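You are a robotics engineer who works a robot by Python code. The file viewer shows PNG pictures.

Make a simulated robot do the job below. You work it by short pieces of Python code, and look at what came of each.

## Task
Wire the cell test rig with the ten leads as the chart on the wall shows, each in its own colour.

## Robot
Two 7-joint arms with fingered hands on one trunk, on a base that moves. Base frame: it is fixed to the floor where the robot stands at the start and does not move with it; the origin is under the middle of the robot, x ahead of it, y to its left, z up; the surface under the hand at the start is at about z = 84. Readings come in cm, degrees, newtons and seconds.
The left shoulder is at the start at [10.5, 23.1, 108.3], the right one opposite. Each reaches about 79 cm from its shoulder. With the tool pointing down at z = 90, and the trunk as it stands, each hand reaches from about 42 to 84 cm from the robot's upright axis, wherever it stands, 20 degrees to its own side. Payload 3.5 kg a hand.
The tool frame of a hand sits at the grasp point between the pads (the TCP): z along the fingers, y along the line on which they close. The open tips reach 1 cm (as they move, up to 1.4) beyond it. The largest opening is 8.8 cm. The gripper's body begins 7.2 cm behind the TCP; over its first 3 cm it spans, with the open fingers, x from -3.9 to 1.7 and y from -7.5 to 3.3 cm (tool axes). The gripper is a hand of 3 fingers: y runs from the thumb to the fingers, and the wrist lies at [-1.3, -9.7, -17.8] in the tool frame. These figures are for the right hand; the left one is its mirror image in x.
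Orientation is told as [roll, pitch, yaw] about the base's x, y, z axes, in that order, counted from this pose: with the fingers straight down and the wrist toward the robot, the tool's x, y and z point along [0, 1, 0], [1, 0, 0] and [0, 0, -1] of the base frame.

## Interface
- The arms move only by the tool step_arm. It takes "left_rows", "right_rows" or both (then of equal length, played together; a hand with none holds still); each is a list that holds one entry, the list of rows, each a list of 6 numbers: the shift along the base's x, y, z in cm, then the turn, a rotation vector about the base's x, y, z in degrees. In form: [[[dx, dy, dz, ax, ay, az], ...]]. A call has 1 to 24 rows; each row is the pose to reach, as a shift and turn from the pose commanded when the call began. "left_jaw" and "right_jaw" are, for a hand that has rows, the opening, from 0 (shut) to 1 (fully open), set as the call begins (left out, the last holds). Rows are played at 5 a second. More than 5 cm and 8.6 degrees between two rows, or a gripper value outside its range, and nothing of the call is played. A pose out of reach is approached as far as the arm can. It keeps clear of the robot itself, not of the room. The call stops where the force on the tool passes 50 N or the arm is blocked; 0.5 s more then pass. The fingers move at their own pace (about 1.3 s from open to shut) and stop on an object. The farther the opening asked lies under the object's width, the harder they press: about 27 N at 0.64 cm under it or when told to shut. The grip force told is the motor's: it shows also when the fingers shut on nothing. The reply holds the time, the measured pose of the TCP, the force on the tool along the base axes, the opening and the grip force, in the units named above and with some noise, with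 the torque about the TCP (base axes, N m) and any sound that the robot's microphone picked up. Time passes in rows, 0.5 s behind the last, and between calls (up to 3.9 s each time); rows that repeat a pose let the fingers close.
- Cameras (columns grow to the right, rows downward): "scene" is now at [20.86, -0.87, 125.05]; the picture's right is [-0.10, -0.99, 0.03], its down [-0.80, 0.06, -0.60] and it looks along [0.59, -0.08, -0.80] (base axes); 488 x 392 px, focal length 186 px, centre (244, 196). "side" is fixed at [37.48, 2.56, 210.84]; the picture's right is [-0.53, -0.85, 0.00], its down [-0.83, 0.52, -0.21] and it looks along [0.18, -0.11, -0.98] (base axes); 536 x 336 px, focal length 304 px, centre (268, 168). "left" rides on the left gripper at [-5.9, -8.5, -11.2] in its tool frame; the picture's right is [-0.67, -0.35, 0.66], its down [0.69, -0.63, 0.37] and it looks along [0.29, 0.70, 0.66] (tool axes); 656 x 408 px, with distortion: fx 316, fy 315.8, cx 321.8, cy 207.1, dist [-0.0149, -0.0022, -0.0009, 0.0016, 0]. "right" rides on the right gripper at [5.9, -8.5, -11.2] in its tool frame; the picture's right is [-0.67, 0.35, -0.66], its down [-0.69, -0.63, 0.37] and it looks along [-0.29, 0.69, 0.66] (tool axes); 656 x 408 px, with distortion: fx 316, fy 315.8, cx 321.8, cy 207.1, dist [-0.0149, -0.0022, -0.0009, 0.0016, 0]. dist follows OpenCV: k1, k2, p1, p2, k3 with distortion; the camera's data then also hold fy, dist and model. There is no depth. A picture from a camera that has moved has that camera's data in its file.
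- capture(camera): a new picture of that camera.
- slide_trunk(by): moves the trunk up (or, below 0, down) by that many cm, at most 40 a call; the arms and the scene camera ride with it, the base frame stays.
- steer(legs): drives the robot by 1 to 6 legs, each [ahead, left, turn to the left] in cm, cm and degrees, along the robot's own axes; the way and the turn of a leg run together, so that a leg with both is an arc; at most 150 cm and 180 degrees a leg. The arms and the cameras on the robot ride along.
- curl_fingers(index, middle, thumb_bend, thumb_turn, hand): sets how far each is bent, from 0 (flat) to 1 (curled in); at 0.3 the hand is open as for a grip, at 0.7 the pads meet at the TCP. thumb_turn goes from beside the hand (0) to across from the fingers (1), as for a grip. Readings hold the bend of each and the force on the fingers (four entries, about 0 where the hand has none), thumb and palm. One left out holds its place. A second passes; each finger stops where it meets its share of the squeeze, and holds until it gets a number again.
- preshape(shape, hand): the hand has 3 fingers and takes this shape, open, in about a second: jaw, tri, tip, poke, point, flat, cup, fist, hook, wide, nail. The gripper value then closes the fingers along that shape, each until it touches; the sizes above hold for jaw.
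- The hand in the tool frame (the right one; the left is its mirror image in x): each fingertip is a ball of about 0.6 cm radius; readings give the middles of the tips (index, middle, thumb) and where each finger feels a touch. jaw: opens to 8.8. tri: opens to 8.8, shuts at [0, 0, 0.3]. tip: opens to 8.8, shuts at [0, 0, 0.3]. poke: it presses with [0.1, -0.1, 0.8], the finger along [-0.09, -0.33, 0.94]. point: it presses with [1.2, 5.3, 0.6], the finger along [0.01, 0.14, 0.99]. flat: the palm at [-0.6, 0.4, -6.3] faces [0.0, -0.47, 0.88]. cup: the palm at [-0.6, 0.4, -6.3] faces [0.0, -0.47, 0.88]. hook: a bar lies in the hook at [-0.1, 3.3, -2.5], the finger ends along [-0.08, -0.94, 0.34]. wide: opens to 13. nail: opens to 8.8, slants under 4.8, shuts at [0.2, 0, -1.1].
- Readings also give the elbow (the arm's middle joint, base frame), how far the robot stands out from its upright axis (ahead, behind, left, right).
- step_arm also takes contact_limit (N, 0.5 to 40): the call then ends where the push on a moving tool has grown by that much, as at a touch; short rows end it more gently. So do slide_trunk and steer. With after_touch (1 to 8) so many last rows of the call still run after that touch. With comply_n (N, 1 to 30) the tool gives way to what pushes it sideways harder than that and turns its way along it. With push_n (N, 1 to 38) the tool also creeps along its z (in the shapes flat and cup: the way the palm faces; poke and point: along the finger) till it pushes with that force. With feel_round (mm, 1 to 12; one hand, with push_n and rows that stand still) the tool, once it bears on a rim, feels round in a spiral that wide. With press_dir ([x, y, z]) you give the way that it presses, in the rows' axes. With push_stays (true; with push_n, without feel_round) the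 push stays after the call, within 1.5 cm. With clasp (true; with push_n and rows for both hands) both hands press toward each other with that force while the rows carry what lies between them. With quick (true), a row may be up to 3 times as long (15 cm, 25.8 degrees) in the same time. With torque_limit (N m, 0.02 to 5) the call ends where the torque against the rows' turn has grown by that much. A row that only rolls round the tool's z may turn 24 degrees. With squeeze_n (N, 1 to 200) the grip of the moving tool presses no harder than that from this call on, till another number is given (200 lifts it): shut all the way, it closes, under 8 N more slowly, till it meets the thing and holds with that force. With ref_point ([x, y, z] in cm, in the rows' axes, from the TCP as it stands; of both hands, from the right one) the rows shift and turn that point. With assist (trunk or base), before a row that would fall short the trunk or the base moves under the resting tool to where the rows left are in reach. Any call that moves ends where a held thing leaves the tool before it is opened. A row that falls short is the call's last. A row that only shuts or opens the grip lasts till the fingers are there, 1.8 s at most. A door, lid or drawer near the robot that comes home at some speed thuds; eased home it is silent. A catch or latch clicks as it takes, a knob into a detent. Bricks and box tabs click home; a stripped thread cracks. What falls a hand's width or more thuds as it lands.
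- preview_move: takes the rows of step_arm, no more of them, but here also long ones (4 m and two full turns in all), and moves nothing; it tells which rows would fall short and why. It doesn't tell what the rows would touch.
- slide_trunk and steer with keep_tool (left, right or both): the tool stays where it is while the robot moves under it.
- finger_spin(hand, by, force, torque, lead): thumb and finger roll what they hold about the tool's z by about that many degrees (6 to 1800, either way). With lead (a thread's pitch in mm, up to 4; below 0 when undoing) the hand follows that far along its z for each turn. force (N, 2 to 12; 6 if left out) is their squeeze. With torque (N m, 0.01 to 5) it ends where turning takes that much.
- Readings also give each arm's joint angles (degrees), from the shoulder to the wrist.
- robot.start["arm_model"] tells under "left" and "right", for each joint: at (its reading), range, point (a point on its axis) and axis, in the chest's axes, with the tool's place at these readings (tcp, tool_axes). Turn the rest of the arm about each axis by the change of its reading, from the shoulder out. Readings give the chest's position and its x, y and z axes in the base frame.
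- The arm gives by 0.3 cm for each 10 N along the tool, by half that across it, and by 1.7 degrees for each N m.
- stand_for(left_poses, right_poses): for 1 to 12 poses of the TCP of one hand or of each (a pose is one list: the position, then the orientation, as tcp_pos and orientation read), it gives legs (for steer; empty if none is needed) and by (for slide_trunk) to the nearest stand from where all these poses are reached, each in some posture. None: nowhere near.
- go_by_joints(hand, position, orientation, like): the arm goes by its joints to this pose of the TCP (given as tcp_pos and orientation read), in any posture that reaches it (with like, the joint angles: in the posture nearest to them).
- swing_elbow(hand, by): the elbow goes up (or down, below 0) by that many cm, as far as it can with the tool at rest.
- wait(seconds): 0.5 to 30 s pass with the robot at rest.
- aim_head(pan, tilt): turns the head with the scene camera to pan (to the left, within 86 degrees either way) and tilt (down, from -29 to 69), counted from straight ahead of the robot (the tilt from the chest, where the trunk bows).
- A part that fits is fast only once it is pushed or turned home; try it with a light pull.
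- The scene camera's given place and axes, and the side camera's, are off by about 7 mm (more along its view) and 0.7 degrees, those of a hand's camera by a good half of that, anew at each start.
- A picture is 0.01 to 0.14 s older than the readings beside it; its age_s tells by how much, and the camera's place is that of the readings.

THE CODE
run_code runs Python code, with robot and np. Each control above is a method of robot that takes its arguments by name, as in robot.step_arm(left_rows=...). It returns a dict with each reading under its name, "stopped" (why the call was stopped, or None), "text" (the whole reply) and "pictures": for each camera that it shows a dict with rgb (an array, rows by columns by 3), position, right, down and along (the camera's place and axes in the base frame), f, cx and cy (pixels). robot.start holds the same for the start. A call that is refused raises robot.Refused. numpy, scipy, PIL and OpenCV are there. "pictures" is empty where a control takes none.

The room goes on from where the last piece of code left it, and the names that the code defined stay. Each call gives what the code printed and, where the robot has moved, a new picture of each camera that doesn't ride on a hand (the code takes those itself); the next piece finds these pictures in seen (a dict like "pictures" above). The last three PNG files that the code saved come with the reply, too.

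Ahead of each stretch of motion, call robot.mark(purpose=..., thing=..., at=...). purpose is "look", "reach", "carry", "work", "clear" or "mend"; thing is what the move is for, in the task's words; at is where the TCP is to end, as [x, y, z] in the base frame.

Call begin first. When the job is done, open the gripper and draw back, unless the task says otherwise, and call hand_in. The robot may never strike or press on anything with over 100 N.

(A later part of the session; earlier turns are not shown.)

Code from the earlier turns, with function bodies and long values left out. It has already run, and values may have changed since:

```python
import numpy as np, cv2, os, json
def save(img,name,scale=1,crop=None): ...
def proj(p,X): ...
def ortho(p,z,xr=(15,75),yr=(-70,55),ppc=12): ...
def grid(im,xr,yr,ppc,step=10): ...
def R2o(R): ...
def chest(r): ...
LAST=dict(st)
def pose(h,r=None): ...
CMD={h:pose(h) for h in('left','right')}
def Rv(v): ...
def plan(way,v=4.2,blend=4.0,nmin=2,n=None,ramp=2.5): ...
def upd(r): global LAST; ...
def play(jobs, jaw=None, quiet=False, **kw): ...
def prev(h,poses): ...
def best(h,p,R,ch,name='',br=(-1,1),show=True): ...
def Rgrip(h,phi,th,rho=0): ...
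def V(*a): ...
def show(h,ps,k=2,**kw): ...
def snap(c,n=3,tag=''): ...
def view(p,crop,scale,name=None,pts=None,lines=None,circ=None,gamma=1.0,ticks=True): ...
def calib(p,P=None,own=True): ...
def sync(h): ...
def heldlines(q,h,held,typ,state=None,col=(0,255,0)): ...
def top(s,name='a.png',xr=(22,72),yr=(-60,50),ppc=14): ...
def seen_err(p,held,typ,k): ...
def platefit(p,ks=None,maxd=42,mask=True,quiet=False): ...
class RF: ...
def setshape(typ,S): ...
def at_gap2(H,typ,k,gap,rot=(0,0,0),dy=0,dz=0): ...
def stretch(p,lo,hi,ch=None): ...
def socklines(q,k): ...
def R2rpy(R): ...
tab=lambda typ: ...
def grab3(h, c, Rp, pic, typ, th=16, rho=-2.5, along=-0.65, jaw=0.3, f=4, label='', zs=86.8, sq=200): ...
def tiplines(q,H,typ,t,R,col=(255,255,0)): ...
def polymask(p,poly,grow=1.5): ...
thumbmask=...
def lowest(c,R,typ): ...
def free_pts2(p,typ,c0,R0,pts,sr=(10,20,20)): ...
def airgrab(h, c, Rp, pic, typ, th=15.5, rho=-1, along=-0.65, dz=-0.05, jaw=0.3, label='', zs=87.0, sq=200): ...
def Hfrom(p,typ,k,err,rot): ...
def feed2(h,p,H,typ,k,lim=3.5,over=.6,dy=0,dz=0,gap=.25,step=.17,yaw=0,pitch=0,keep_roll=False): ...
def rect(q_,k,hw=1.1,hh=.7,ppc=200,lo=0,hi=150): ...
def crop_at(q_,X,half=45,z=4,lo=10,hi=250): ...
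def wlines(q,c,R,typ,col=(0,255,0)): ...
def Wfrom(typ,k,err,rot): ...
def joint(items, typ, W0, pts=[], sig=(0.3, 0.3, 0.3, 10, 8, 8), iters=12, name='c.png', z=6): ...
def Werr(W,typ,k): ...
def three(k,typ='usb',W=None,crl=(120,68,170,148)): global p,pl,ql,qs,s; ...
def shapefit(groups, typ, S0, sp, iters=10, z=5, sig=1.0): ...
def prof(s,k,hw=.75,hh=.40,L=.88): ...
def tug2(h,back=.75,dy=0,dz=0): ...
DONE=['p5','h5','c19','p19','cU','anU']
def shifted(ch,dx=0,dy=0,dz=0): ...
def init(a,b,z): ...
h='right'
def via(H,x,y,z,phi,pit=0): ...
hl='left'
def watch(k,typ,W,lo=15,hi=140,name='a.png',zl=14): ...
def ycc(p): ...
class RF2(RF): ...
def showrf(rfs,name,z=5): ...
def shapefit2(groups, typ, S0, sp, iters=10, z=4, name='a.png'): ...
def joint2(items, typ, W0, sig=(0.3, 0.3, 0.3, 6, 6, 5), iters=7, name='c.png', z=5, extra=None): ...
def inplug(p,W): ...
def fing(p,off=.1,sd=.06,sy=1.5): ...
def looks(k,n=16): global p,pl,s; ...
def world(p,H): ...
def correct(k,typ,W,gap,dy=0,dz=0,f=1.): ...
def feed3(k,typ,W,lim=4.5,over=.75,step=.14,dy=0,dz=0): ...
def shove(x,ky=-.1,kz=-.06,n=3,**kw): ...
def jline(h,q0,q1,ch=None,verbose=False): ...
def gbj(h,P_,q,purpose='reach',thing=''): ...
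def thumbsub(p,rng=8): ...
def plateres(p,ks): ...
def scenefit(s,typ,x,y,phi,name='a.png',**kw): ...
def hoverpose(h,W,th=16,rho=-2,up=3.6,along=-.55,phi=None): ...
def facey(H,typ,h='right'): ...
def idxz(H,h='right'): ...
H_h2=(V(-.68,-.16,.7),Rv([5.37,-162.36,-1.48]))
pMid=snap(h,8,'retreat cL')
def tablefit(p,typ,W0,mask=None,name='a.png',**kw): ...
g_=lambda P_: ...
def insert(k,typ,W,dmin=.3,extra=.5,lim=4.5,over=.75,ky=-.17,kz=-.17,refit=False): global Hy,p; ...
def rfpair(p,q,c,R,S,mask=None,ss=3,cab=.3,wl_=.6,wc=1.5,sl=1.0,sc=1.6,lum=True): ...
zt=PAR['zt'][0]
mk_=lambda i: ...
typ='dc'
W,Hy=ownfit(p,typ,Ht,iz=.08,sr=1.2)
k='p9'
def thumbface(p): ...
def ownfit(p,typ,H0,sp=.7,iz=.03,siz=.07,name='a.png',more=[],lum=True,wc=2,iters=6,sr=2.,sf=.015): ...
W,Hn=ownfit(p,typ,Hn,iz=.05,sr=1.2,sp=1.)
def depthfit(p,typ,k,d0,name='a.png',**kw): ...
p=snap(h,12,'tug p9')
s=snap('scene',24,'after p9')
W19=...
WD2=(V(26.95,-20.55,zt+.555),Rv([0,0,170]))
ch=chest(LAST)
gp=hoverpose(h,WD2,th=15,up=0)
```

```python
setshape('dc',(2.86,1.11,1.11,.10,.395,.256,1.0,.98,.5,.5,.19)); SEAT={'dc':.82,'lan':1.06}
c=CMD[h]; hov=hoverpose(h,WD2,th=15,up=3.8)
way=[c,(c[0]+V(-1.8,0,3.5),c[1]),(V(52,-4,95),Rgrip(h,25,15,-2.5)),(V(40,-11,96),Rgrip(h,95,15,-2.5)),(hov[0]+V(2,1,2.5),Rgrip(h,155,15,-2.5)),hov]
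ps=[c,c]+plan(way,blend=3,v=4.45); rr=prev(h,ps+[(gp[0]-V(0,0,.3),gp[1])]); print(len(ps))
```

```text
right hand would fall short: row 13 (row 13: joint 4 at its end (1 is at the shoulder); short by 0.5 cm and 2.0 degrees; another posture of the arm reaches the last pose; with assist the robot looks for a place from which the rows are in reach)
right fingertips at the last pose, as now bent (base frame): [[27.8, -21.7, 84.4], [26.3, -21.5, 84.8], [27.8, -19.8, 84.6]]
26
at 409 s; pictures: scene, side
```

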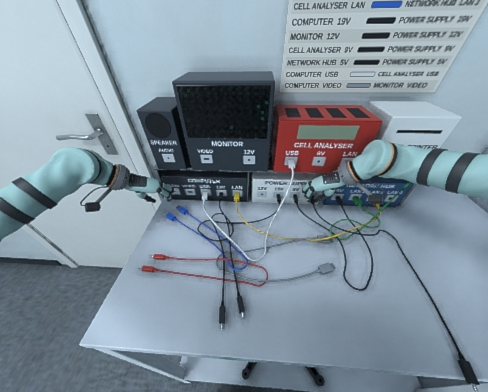

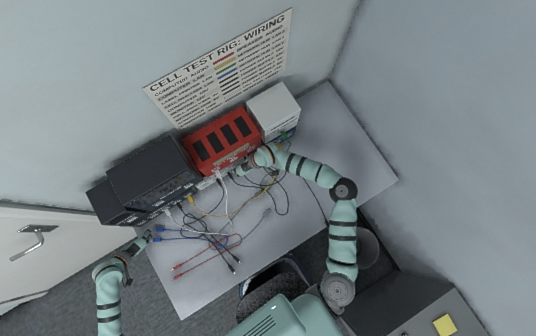

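```python
robot.mark(purpose='clear',thing='let go of the black plug in POWER SUPPLY 9V',at=[round(float(x),1) for x in c[0]+V(-5,0,4)])
r=play({h:[c,c]+plan([c,(c[0]+V(-1.8,0,3),c[1]),(c[0]+V(-5,0,4),c[1])],blend=1.5,v=3.5)},jaw={h:.34},quiet=True); pR=snap(h,10,'released p9')
robot.mark(purpose='reach',thing='black lead for 9V, other plug (trunk up for room)',at=[27.5,-20.6,85.1])
old={x_:(CMD[x_],pose(x_)) for x_ in(h,hl)}; r=upd(robot.slide_trunk(by=9)); print(r['text'][:300]); print(chest(LAST))
for x_ in(h,hl): sync(x_); print(old[x_][1][0],CMD[x_][0],R2o(CMD[x_][1]))
c=CMD[h]; way=[c,(V(50,-5,100),Rgrip(h,35,15,-2.5)),(V(40,-11,97),Rgrip(h,95,15,-2.5)),(hov[0]+V(2,1,2.5),Rgrip(h,155,15,-2.5)),hov]
ps=plan(way,blend=3,v=4.45); rr=prev(h,ps+[(gp[0]-V(0,0,.3),gp[1])]); print(len(ps))
platefit(pR,quiet=True); view(stretch(pR,10,220),(200,120,460,400),4,'a.png')
```

```text
clock: 413.0
left_tcp_pos: [60.37, 44.0, 98.61]
left_orientation: [21.5, -4.8, -78.9]
left_wrist_force: [-0.3, 0.6, 0.3]
left_moment: [0.01, -0.03, 0.0]
left_gripper_width: 3.01
left_gripper_force: 0.0
left_shape: jaw
left_bend: [0.55, 0.55, 0.56, 1.0]
left_finger forces: [0.0, 0.0, 0.1, 0.0, 0.0, 0
(array([  1.11,  15.03, 116.41]), array([[ 0.99, -0.  ,  0.13],
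       [ 0.  ,  1.  ,  0.  ],
       [-0.13, -0.  ,  0.99]]))
[58.83 -2.16 92.31] [ 58.96  -2.09 101.24] [-15.9  -4.   87.6]
[60.43 43.93 89.79] [60.37 44.   98.61] [ 21.5  -4.8 -78.9]
every row is in reach
right fingertips at the last pose, as now bent (base frame): [[27.5, -22.8, 84.7], [26.1, -22.6, 85.1], [27.7, -18.5, 84.7]]
23
at 413 s; pictures: scene, side, a.png
```

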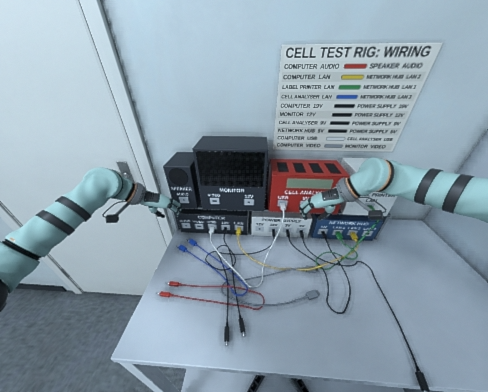

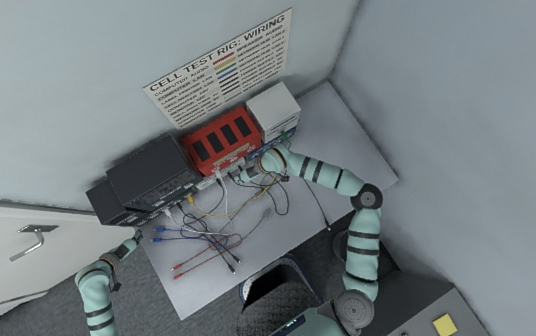

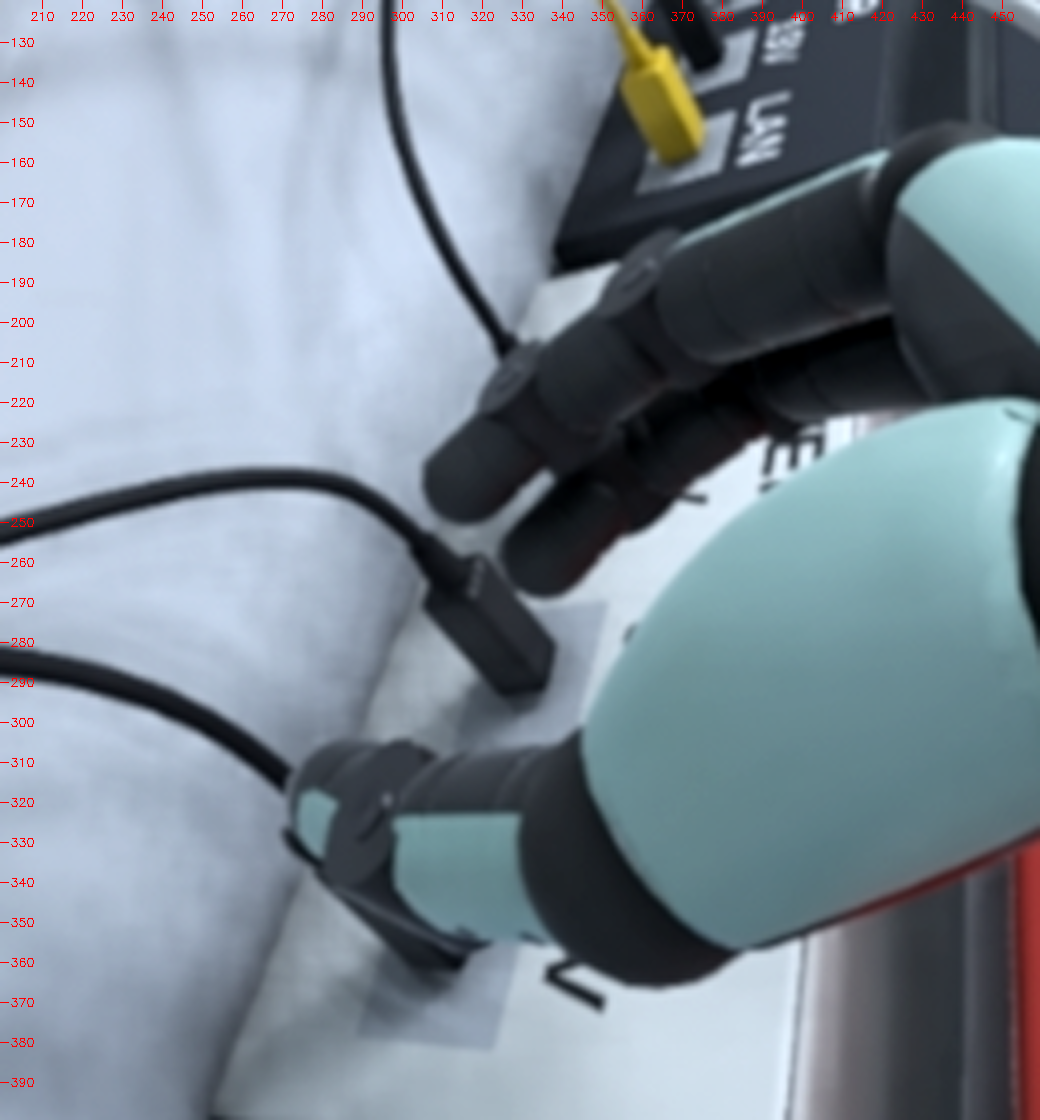

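```python
s=snap('scene',40,'chart'); view(stretch(s,40,240),(272,38,446,152),8,'c.png')
robot.mark(purpose='reach',thing='black lead for 9V, other plug',at=[27.5,-20.6,85.1])
r=play({h:ps}); pH=p=snap(h,16,'hover D2')
view(stretch(p,10,220),(170,195,350,375),6,'b.png',lines=wlines(calib(p),*WD2,'dc'))
ch=chest(LAST); best(h,*at_gap2(Hy,'dc','an9',-1.3),ch,' an9',br=(1,));
```

```text
right tcp [27.4, -20.75, 89.22] [-15.2, -2.1, -100.1] F [-0.3, -0.2, 0.0] M [-0.02, -0.02, -0.02] w 2.98 g 0.2 ff [0.0, 0.0, 0.0, 0.1, 0.0, 0.0]
   q [99.4, 78.6, -121.0, 134.7, -133.4, 113.7, -48.5] elbow [24.42, -32.02, 124.33] tips [[0.53, 1.99, 0.28], [-0.97, 2.09, 0.29], [-0.02, -2.17, 0.31]]
   stopped: None | clock: 417.9 | right joints allow a turn about the tool's z of: [220.0, -30.0]
 an9 r | m57 [95, 51, -89, 59, -57, 62, 82] el[34, -22, 121] J7 15..87
at 418 s; pictures: scene, side, c.png, b.png
```

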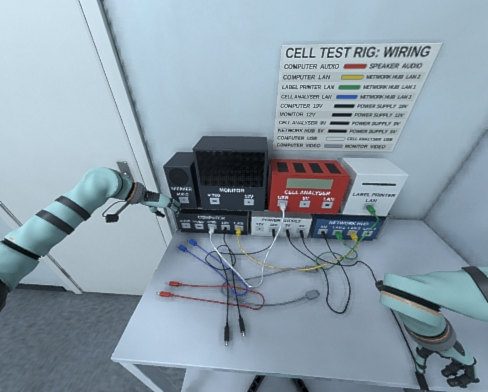

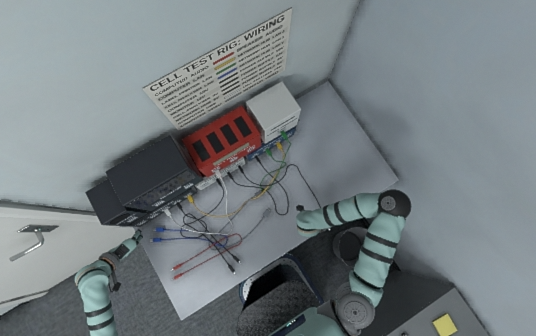

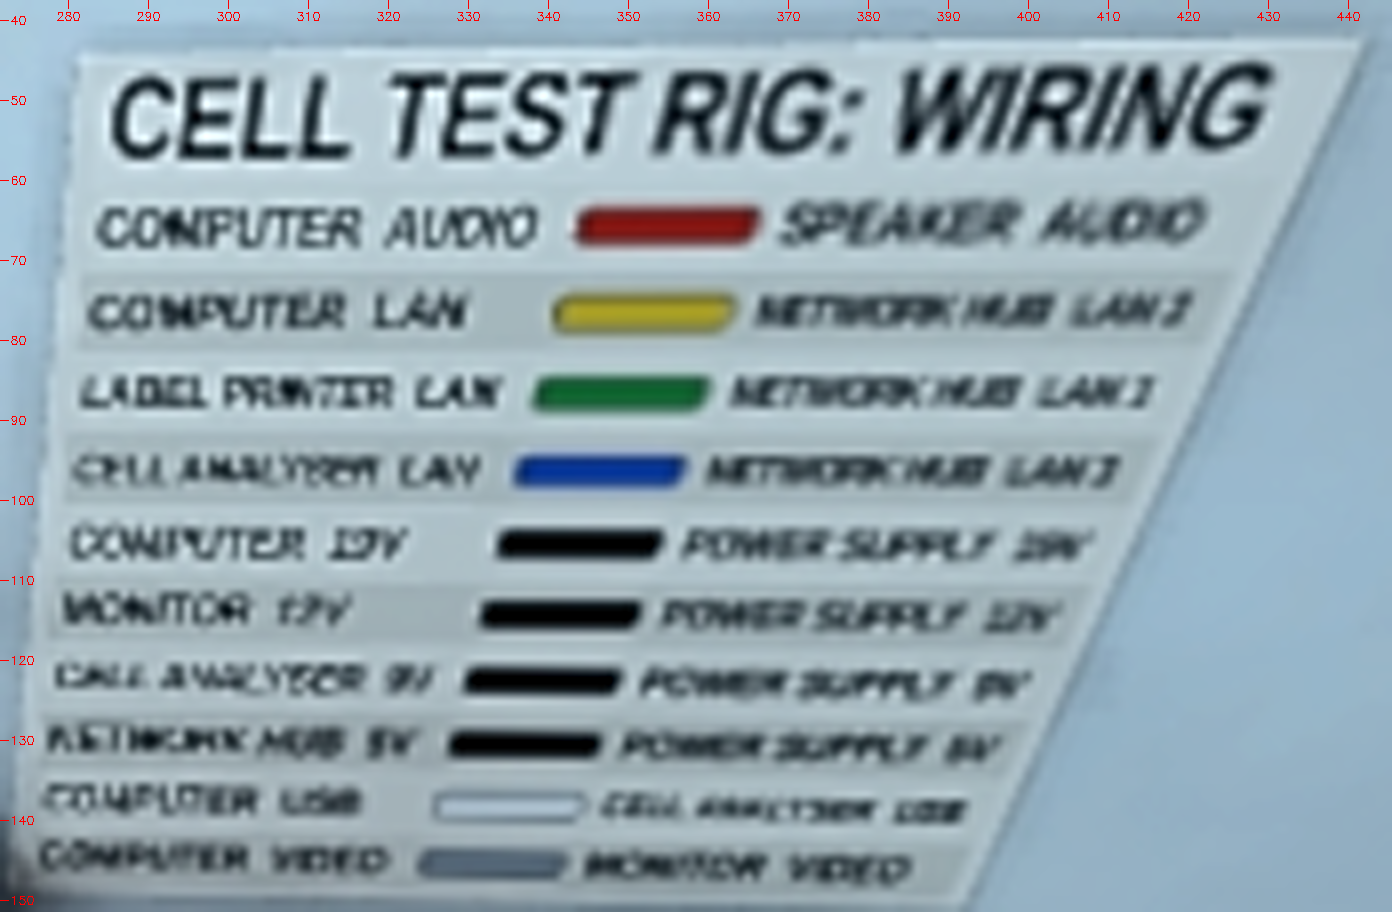

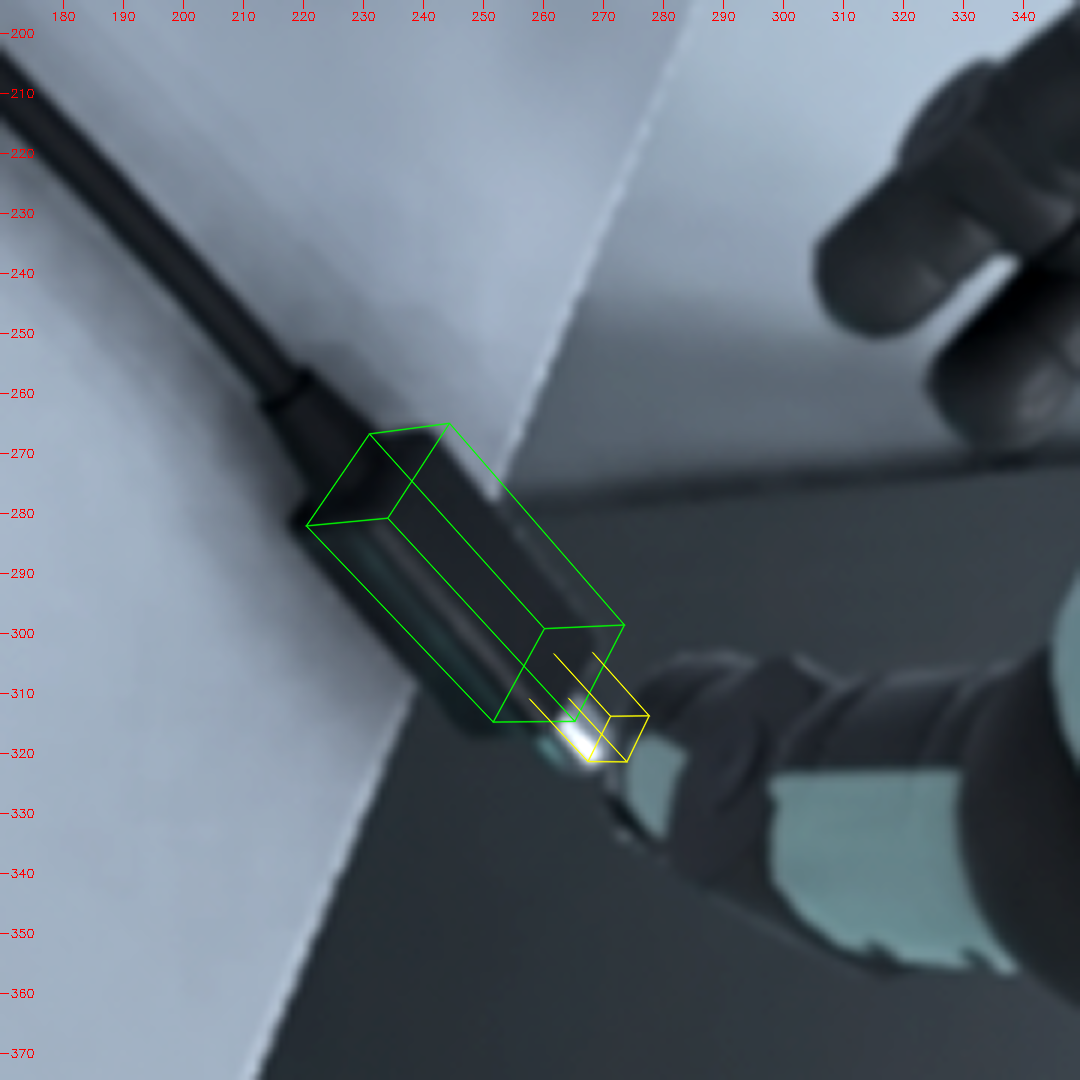

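```python
WD2=tablefit(p,'dc',(WD2[0]+WD2[1]@V(-.05,-.25,0),WD2[1]),mask=polymask(p,[(258,308),(272,308),(275,325),(258,325)],1),name='b.png')
if abs(R2rpy(WD2[1])[:2]).max()<3.5 and abs(WD2[0][2]-84.75)<.12:
    WD2=(V(*WD2[0][:2],zt+.555),Rv([0,0,R2rpy(WD2[1])[2]]))
    p,Ht=grab3(h,*WD2,pH,'dc',th=15,rho=-2.5,along=-.6,jaw=.26,label='black lead for 9V, other plug',sq=16,f=5)
    fy=thumbface(p)[0]; H0_=(Ht[0]+V(-.1,fy-facey(Ht,typ),.03),Ht[1]); view(g_(p),(265,215,365,315),9,'c.png',lines=heldlines(calib(p,own=False),h,H0_,typ,p['state']))
    W,Hy=ownfit(p,typ,H0_,iz=.05,sr=1.2)
```

```text
change [-0.11  0.04 -0.03 -4.16  0.5  -2.67] +- [0.01 0.01 0.01 0.51 0.4  0.29] tip sd [0.01 0.02] rms [2.7]
[ 27.14 -20.37  84.72] [ -4.17   0.4  167.31]
at 418 s; pictures: b.png
```

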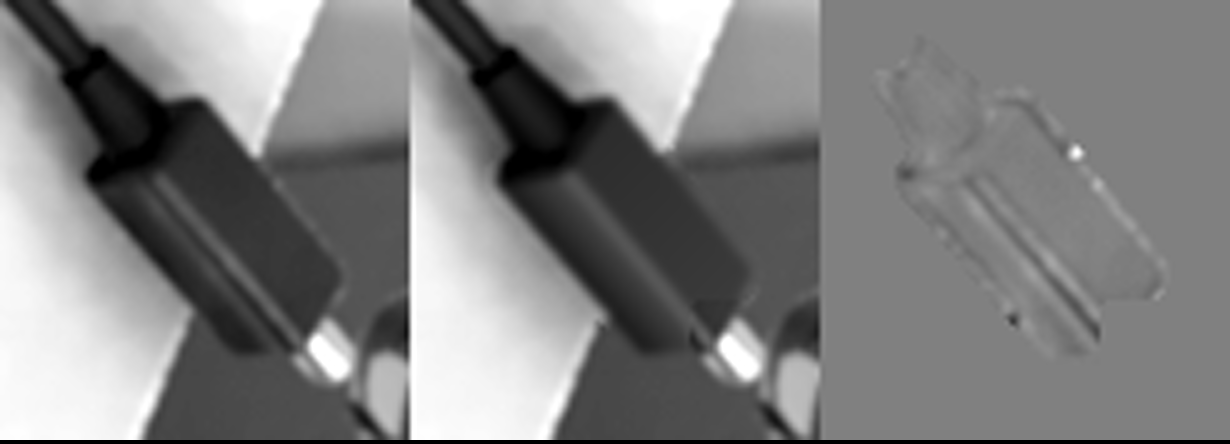

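```python
WD2=(V(27.14,-20.37,zt+.555),Rv([0,0,167.6]))
p,Ht=grab3(h,*WD2,pH,'dc',th=15,rho=-2.5,along=-.65,jaw=.26,label='black lead for 9V, other plug',sq=16,f=5)
fy=thumbface(p)[0]; H0_=(Ht[0]+V(-.1,fy-facey(Ht,typ),.03),Ht[1]); view(g_(p),(265,215,365,315),9,'c.png',lines=heldlines(calib(p,own=False),h,H0_,typ,p['state']))
W,Hy=ownfit(p,typ,H0_,iz=.05,sr=1.2)
```

```text
right tcp [27.9, -20.5, 85.23] [-15.1, -2.3, -102.3] F [0.2, 0.6, -0.2] M [0.02, -0.01, 0.03] w 2.27 g 0.0 ff [0.8, 0.0, 0.1, 0.0, 0.2, 0.1]
   q [91.9, 73.6, -119.6, 129.1, -133.6, 109.0, -43.4] elbow [26.35, -31.5, 121.76] tips [[0.42, 1.72, 0.32], [-0.87, 1.79, 0.31], [-0.08, -1.83, 0.19]]
   stopped: stopped in row 10 (right hand): the force on the tool changed by as much as was asked; the commanded pose now lies on the row's line, as far along as the tool got | clock: 420.6 | right joints allow a turn about the tool's z of: [210.0, -50.0] | stopped in row 10 (right hand): the force on the tool changed by as much as was asked; the commanded pose now lies on the row's line, as far along as the tool got
tips z [84.88 85.23 84.99]
right tcp [27.93, -20.49, 85.22] [-15.1, -2.3, -102.3] F [0.6, -1.3, 4.0] M [-0.01, 0.0, 0.0] w 0.53 g 16.1 ff [13.0, 5.5, 0.1, 0.1, 16.2, 0.0]
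   q [91.9, 73.6, -119.6, 129.1, -133.6, 109.0, -43.3] elbow [26.35, -31.5, 121.76] tips [[0.24, 0.77, 0.41], [-0.88, 0.76, 0.35], [-0.08, -1.1, 0.24]]
   stopped: None | clock: 422.6 | right joints allow a turn about the tool's z of: [210.0, -50.0]
tips z [84.79 85.14 84.97] [[0.26, 0.47, 0.34], [-0.83, 0.43, 0.29], [-0.15, -0.79, 0.38]]
no plates
tips in plug [[-0.92, 0.74, 0.05], [0.14, 0.71, 0.39], [-0.66, -1.14, 0.22]]
change [-0.11 -0.    0.06  0.11  0.05 -0.34] +- [0.01 0.02 0.02 1.08 0.36 0.55] tip sd [0.04 0.03] rms [1.4]
tips in plug [[-0.92, 0.95, -0.0], [0.15, 0.94, 0.35], [-0.64, -0.92, 0.17]]
thumb dx -0.10 score 0.86 face -0.732 want -0.736 idx z 0.012 rpy [  0.11   0.05 167.26]
at 423 s; pictures: scene, side, c.png, a.png
```

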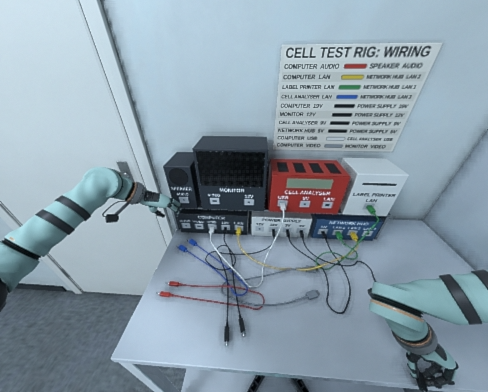

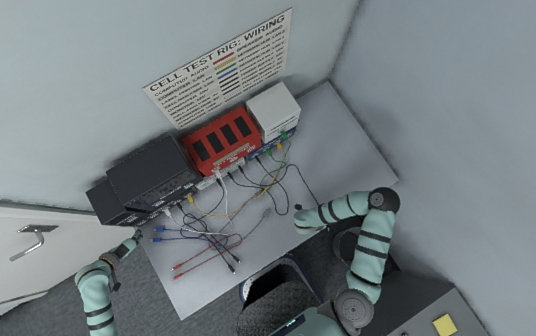

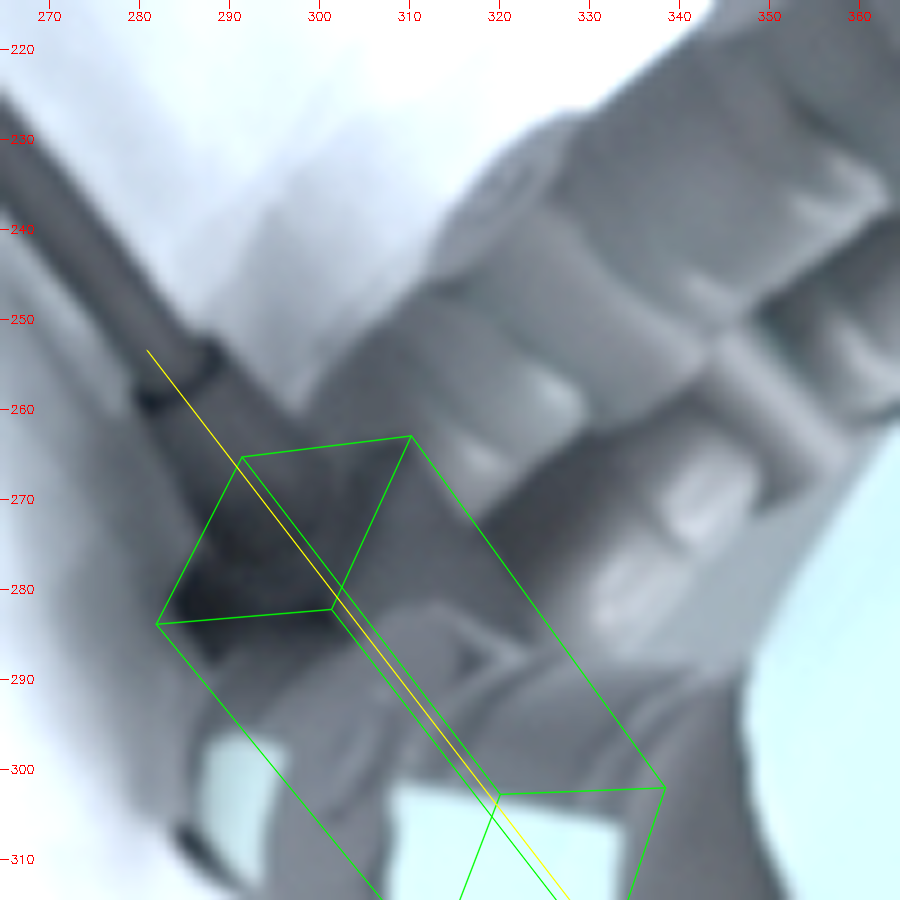

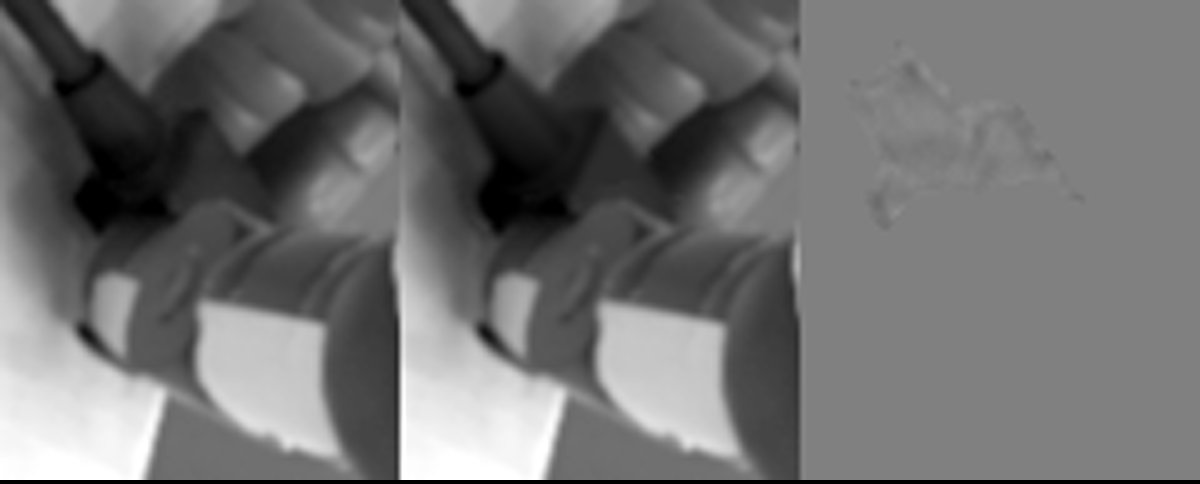

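```python
k='an9'; e=at_gap2(Hy,typ,k,.5); c0=CMD[h]
way=[c0,(c0[0]+V(.3,0,1.8),c0[1]),via(Hy,31,-17.5,90,145),via(Hy,37,-10,96,92),via(Hy,46,-3.5,100.2,42),via(Hy,55,-1.5,100.6,8),(e[0]+V(-2.2,0,0),e[1]),e]
ps=plan(way,blend=2.5,v=4.4); show(h,ps,4); rr=prev(h,ps)
robot.mark(purpose='carry',thing='black lead to CELL ANALYSER 9V',at=[round(float(x),1) for x in e[0]])
def nearlook(k,typ,H,iz=.05,sp=.7,scene=True):
    global p,s,W,Hn
    p=snap(h,24,'near '+k); platefit(p); print('rigid',seen_err(p,H,typ,k)); fy=thumbface(p)[0]
    W,Hn=ownfit(p,typ,(H[0]+V(0,fy-facey(H,typ,h),0),H[1]),iz=iz,sr=1.2,sp=sp); print(Werr(W,typ,k))
    s=snap('scene',24,'near '+k); platefit(s,maxd=90,mask=False,quiet=True); u=proj(calib(s),W[0])[0].round().astype(int); cs=(u[0]-12,u[1]-10,u[0]+12,u[1]+14)
    cr=(265,225,355,315) if h=='right' else (295,215,385,305)
    save(np.vstack([np.hstack([view(g_(p),cr,8,lines=wlines(calib(p),*W,typ)),view(g_(p),cr,8)]),np.hstack([view(stretch(s,10,170),cs,30,lines=wlines(calib(s),*W,typ)+socklines(calib(s),k)),view(stretch(s,10,170),cs,30)])]),'b.png')
if 'every row is in reach' in rr['text']:
    r=play({h:ps}); nearlook(k,typ,Hy); view(p,(0,0,656,408),2,'c.png')
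```

```text
[ 31.3 -18.3  90.2] [  96.   74. -111.  119. -117.  116.  -43.] 0.0 el [ 26. -31. 124.] wr [ 40. -11. 107.]
[ 34.7 -13.8  94. ] [  94.   73. -101.  107.  -96.  118.  -24.] 0.0 el [ 27. -31. 123.] wr [ 46. -13. 111.]
[38.7 -9.3 97.3] [ 89.  74. -88. 100. -80. 110.   6.] 0.0 el [ 26. -31. 122.] wr [ 48. -14. 114.]
[ 44.3  -4.8 100.1] [ 84.  72. -76.  96. -69.  91.  44.] 0.0 el [ 27. -31. 121.] wr [ 50. -14. 117.]
[ 52.3  -2.  100.9] [ 83.  67. -71.  91. -72.  70.  81.] 0.0 el [ 28. -30. 120.] wr [ 52. -13. 118.]
[ 62.6  -1.1 101. ] [ 87.  53. -73.  65. -75.  69.  87.] 0.0 el [ 33. -23. 119.] wr [ 59. -12. 118.]
24 rows; max step 4.32 8.37 8.37
every row is in reach
right fingertips at the last pose, as now bent (base frame): [[62.3, -0.4, 100.3], [63.4, -0.4, 100.7], [62.6, -2.3, 100.5]]
right tcp [62.4, -1.35, 100.76] [-14.9, -2.1, 90.2] F [0.0, 0.4, -1.1] M [0.07, 0.0, -0.03] w 0.43 g 11.1 ff [7.8, 5.2, 0.1, 0.1, 13.1, 0.0]
   q [89.9, 55.0, -79.4, 67.7, -68.7, 65.4, 86.9] elbow [32.8, -23.64, 120.26] tips [[0.76, 0.82, 0.3], [-0.88, 0.76, 0.35], [0.09, -1.08, 0.32]]
   stopped: None | clock: 427.9 | right joints allow a turn about the tool's z of: [30.0, -50.0]
true-reading [ 0.01  0.19 -0.01] rot [ 0.07 -0.01 -0.04] {'mon12': (20, 0.35), 'an9': (7, 0.09), 'cL': (18, 0.4), 'p12': (18, 0.07), 'p19': (12, 0.24), 'p5': (18, 0.25), 'p9': (17, 0.16)}
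rigid (array([-0.67, -0.03, -0.21]), array([-0.09,  0.24, -0.15]))
change [-0.1  -0.04 -0.14 -0.04 -0.04 -2.01] +- [0.01 0.01 0.02 0.88 0.32 0.43] tip sd [0.03 0.02] rms [5.1]
tips in plug [[-1.39, 0.97, 0.11], [0.21, 0.96, 0.49], [-0.66, -0.91, 0.2]]
thumb dx 0.04 score 0.93 face -0.722 want -0.709 idx z 0.156 rpy [-0.14  0.2  -2.16]
(array([-0.77, -0.13, -0.35]), array([-0.13,  0.2 , -2.16]))
at 428 s; pictures: scene, side, a.png, b.png, c.png
```

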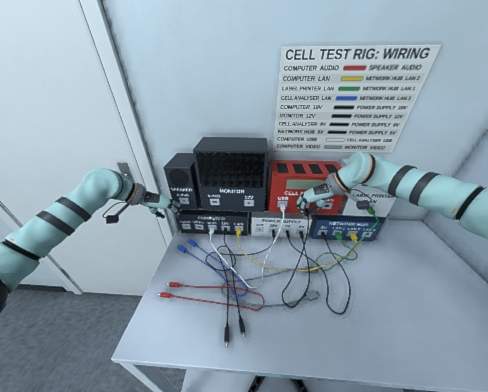

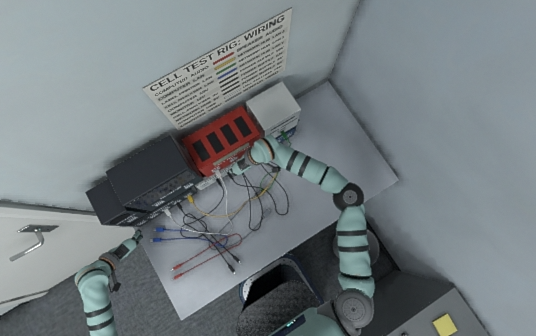

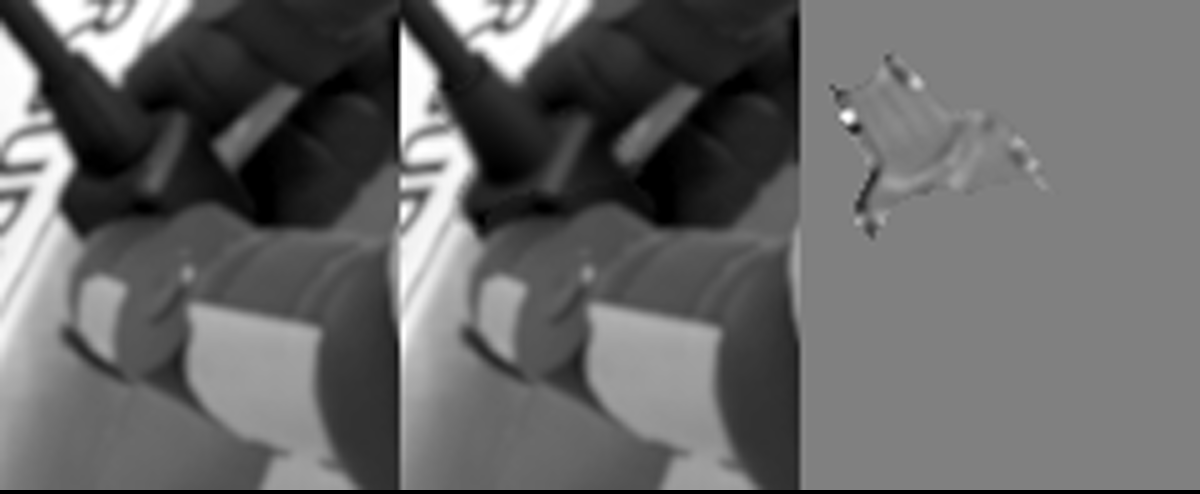

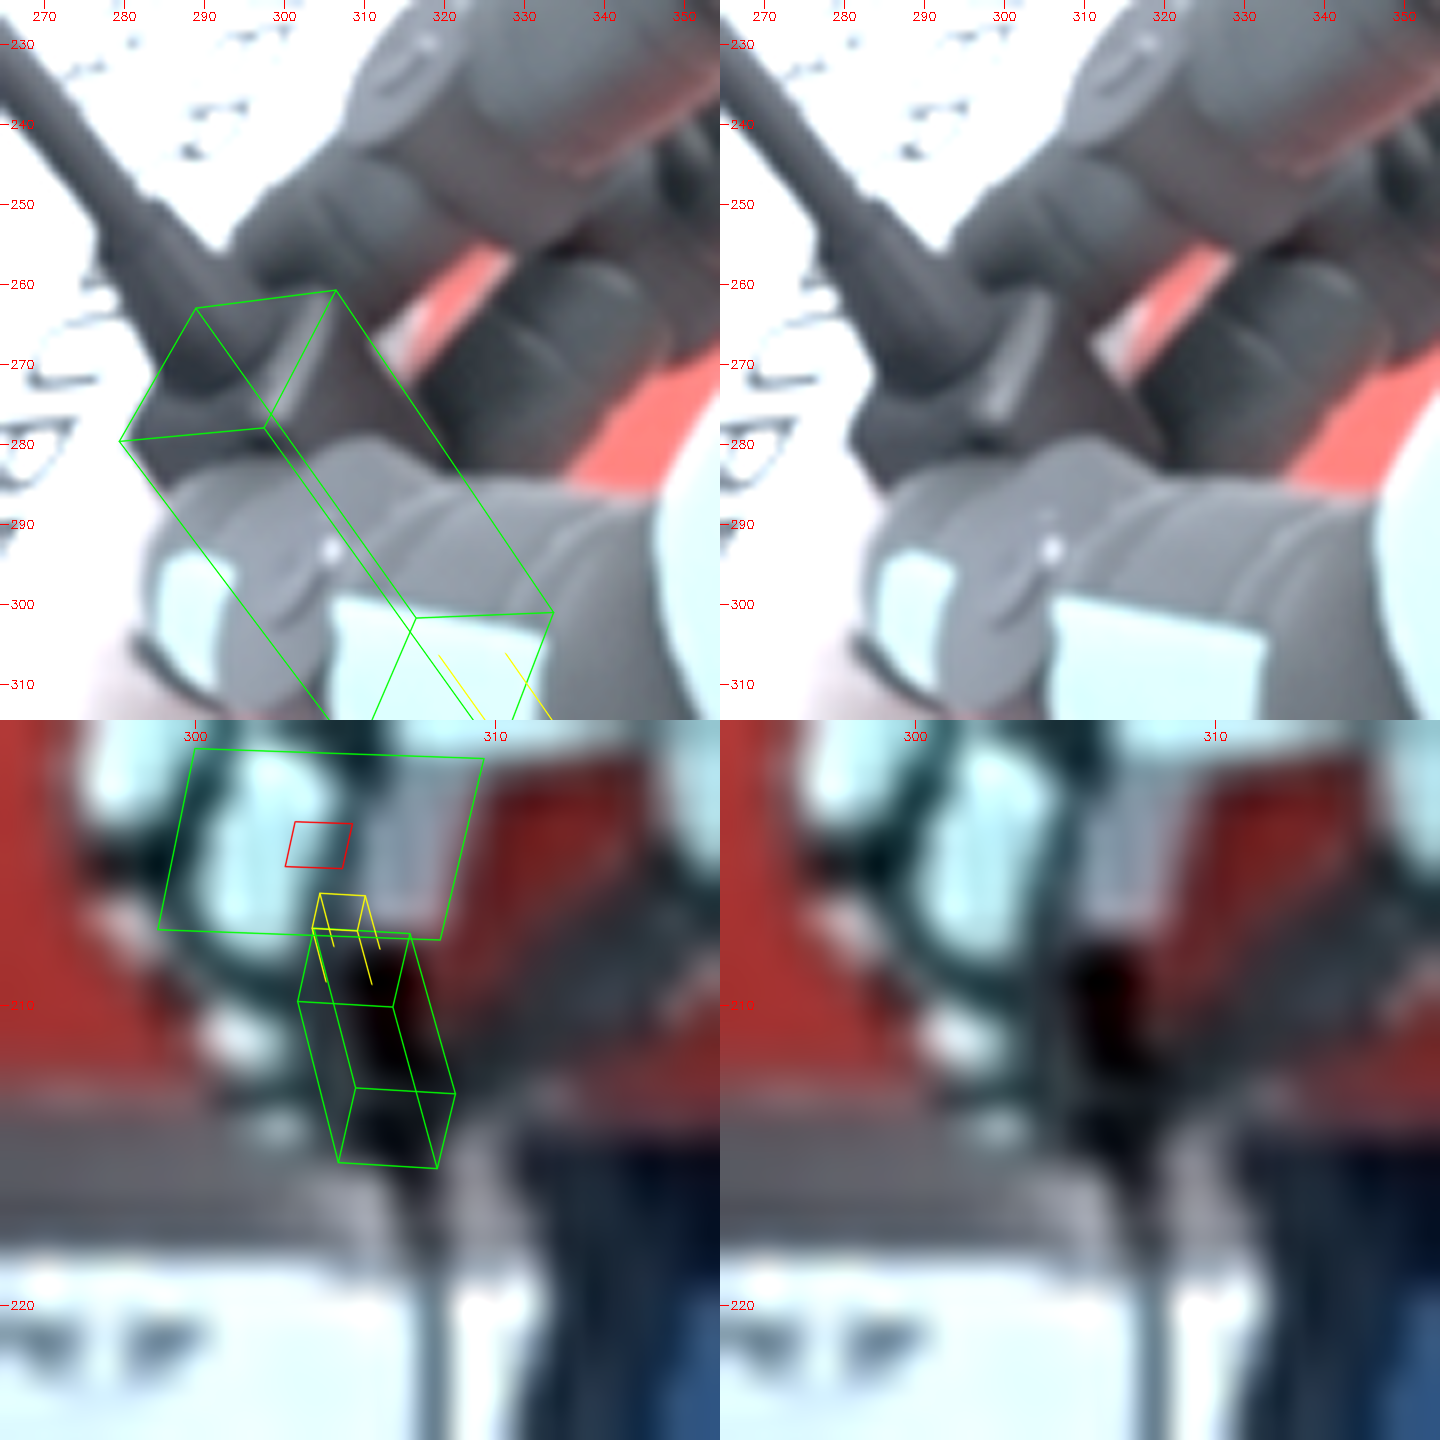

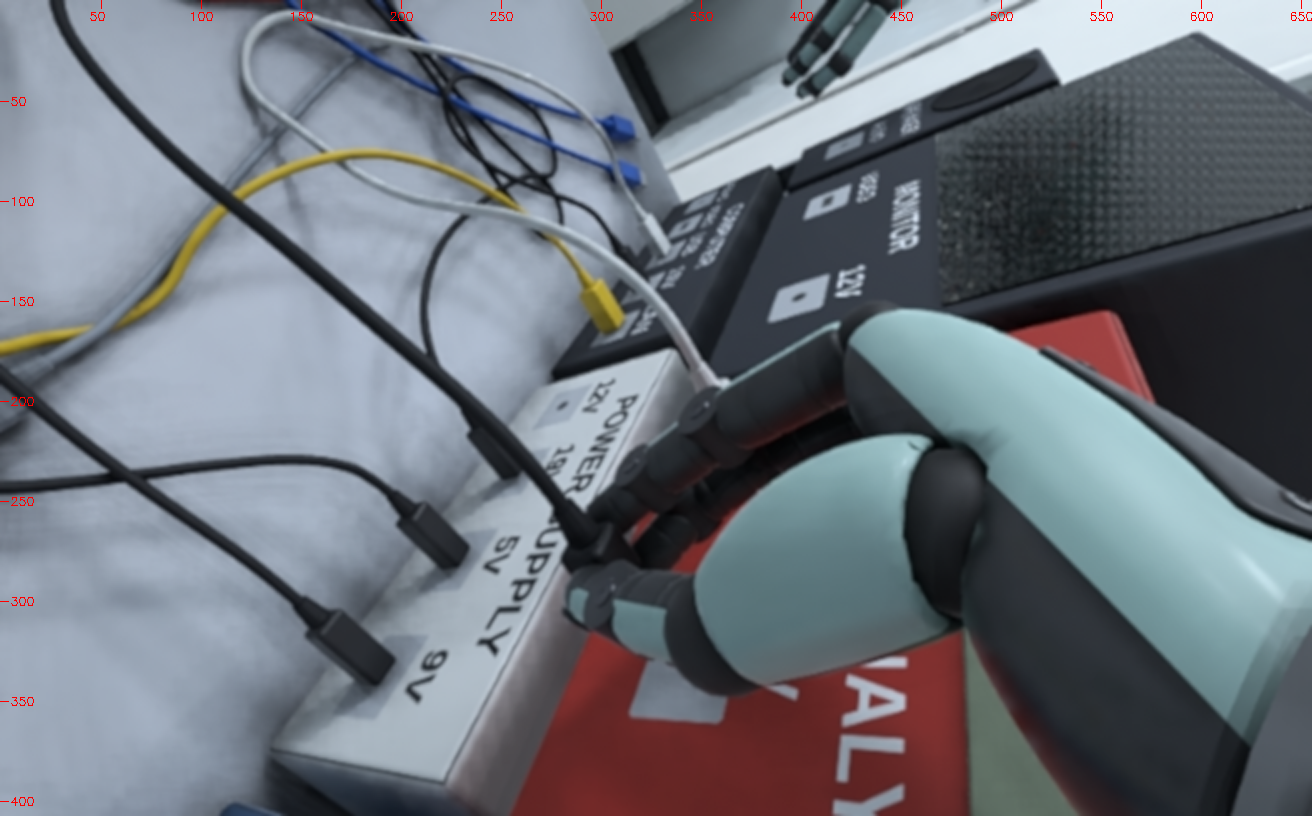

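```python
def insert(k,typ,W,dmin=.3,extra=.5,lim=4.5,over=.75,ky=-.17,kz=-.1,gap=.2):
    global p,Hy
    Hy=correct(k,typ,W,gap); p=snap(h,14,'near '+k); platefit(p,quiet=True); W=world(p,Hy); e0,w0=Werr(W,typ,k); print('before feed',e0,w0,np.round(thumbface(p),2))
    if abs(e0[1:]).max()>.2 or e0[0]>-.03: print('!! off'); return None
    r=feed3(k,typ,W,lim=lim,over=over); p=snap(h,8,'fed '+k); platefit(p,quiet=True); e1=seen_err(p,Hy,typ,k)[0]; print('seen',e1,np.round(thumbface(p),2))
    if e1[0]>dmin:
        r=shove(SEAT[typ]-e1[0]+extra,ky=ky,kz=kz); p=snap(h,8,'home '+k); platefit(p,quiet=True); print('seen',seen_err(p,Hy,typ,k))
    return r
r=insert(k,typ,(W[0]+V(0,.01,.03),W[1]),dmin=.17,extra=1.0,over=.6); view(g_(p),(255,225,365,375),6,'a.png',lines=socklines(calib(p),k))
```

```text
tips in plug [[-1.39, 0.96, 0.08], [0.21, 0.95, 0.46], [-0.65, -0.92, 0.17]]
before feed [-0.12 -0.03 -0.01] [-0.15 -0.23 -0.25] [-0.71  0.06  0.94]
right tcp [63.47, -1.29, 100.97] [-15.3, -2.3, 92.1] F [-2.0, 0.1, -0.1] M [0.01, 0.01, 0.03] w 0.45 g 15.9 ff [10.5, 7.3, 0.0, 0.1, 17.5, 0.0]
   q [90.5, 52.4, -79.1, 61.9, -68.2, 69.2, 81.2] elbow [33.29, -22.52, 119.97] tips [[0.64, 0.82, 0.38], [-0.88, 0.76, 0.35], [0.15, -1.09, 0.23]]
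   stopped: stopped in row 5 (right hand): the force on the tool changed by as much as was asked; the commanded pose now lies on the row's line, as far along as the tool got | clock: 430.7 | right joints allow a turn about the tool's z of: [30.0, -30.0] | stopped in row 5 (right hand): the force on the tool changed by as much as was asked; the commanded pose now lies on the row's line, as far along as the tool got
depth 0.28 moved [ 0.4  -0.1  -0.14] F [-2.0, 0.1, -0.1] []
seen [ 0.29 -0.02  0.  ] [-0.65  0.07  0.93]
right tcp [64.39, -1.05, 101.06] [-14.7, -2.4, 92.7] F [-14.2, 3.6, 1.6] M [0.02, 0.02, 0.14] w 0.38 g 27.0 ff [17.4, 11.9, 0.0, 0.0, 26.3, 0.1]
   q [90.9, 48.6, -79.3, 54.1, -67.5, 73.3, 76.1] elbow [34.09, -20.99, 119.98] tips [[0.54, 0.91, 0.43], [-1.0, 0.78, 0.38], [0.39, -0.93, 0.16]]
   stopped: None | clock: 431.8 | right joints allow a turn about the tool's z of: [40.0, -20.0] | heard: snap
moved [0.92 0.24 0.09] F [-14.2, 3.6, 1.6] ['heard: snap']
seen (array([1.26, 0.09, 0.01]), array([0.06, 0.29, 0.25]))
at 432 s; pictures: scene, side, a.png
```

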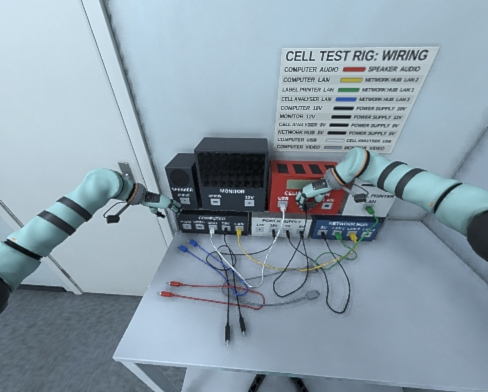

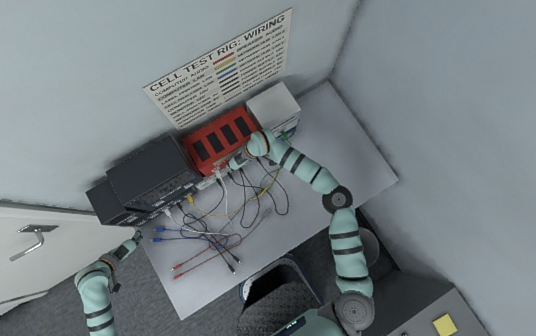

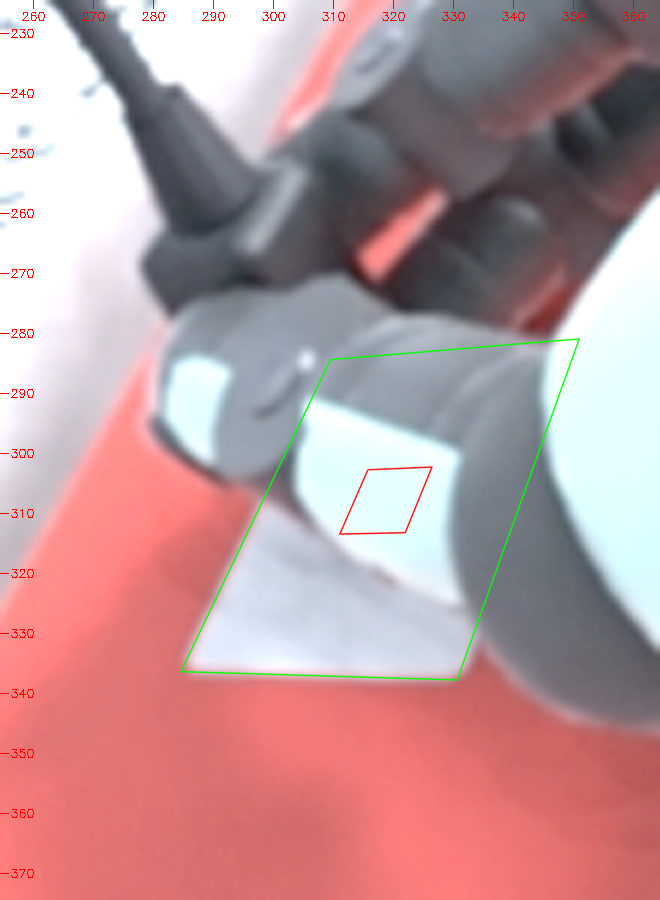

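```python
robot.mark(purpose='work',thing='light pull on the black plug in CELL ANALYSER 9V',at=[round(float(x),1) for x in CMD[h][0]-V(.6,0,0)])
r=tug2(h,1.1,.22,.12); DONE.append('an9')
s=snap('scene',40,'after an9'); platefit(s,maxd=90,mask=False,quiet=True); top(s,'a.png',xr=(26,68),yr=(-22,48),ppc=22)
view(stretch(pMid,10,210),(60,60,320,370),5,'b.png')
```

```text
pull [5.8, 0.1, 1.9] moved -0.18 []
at 433 s; pictures: scene, side, a.png, b.png
```

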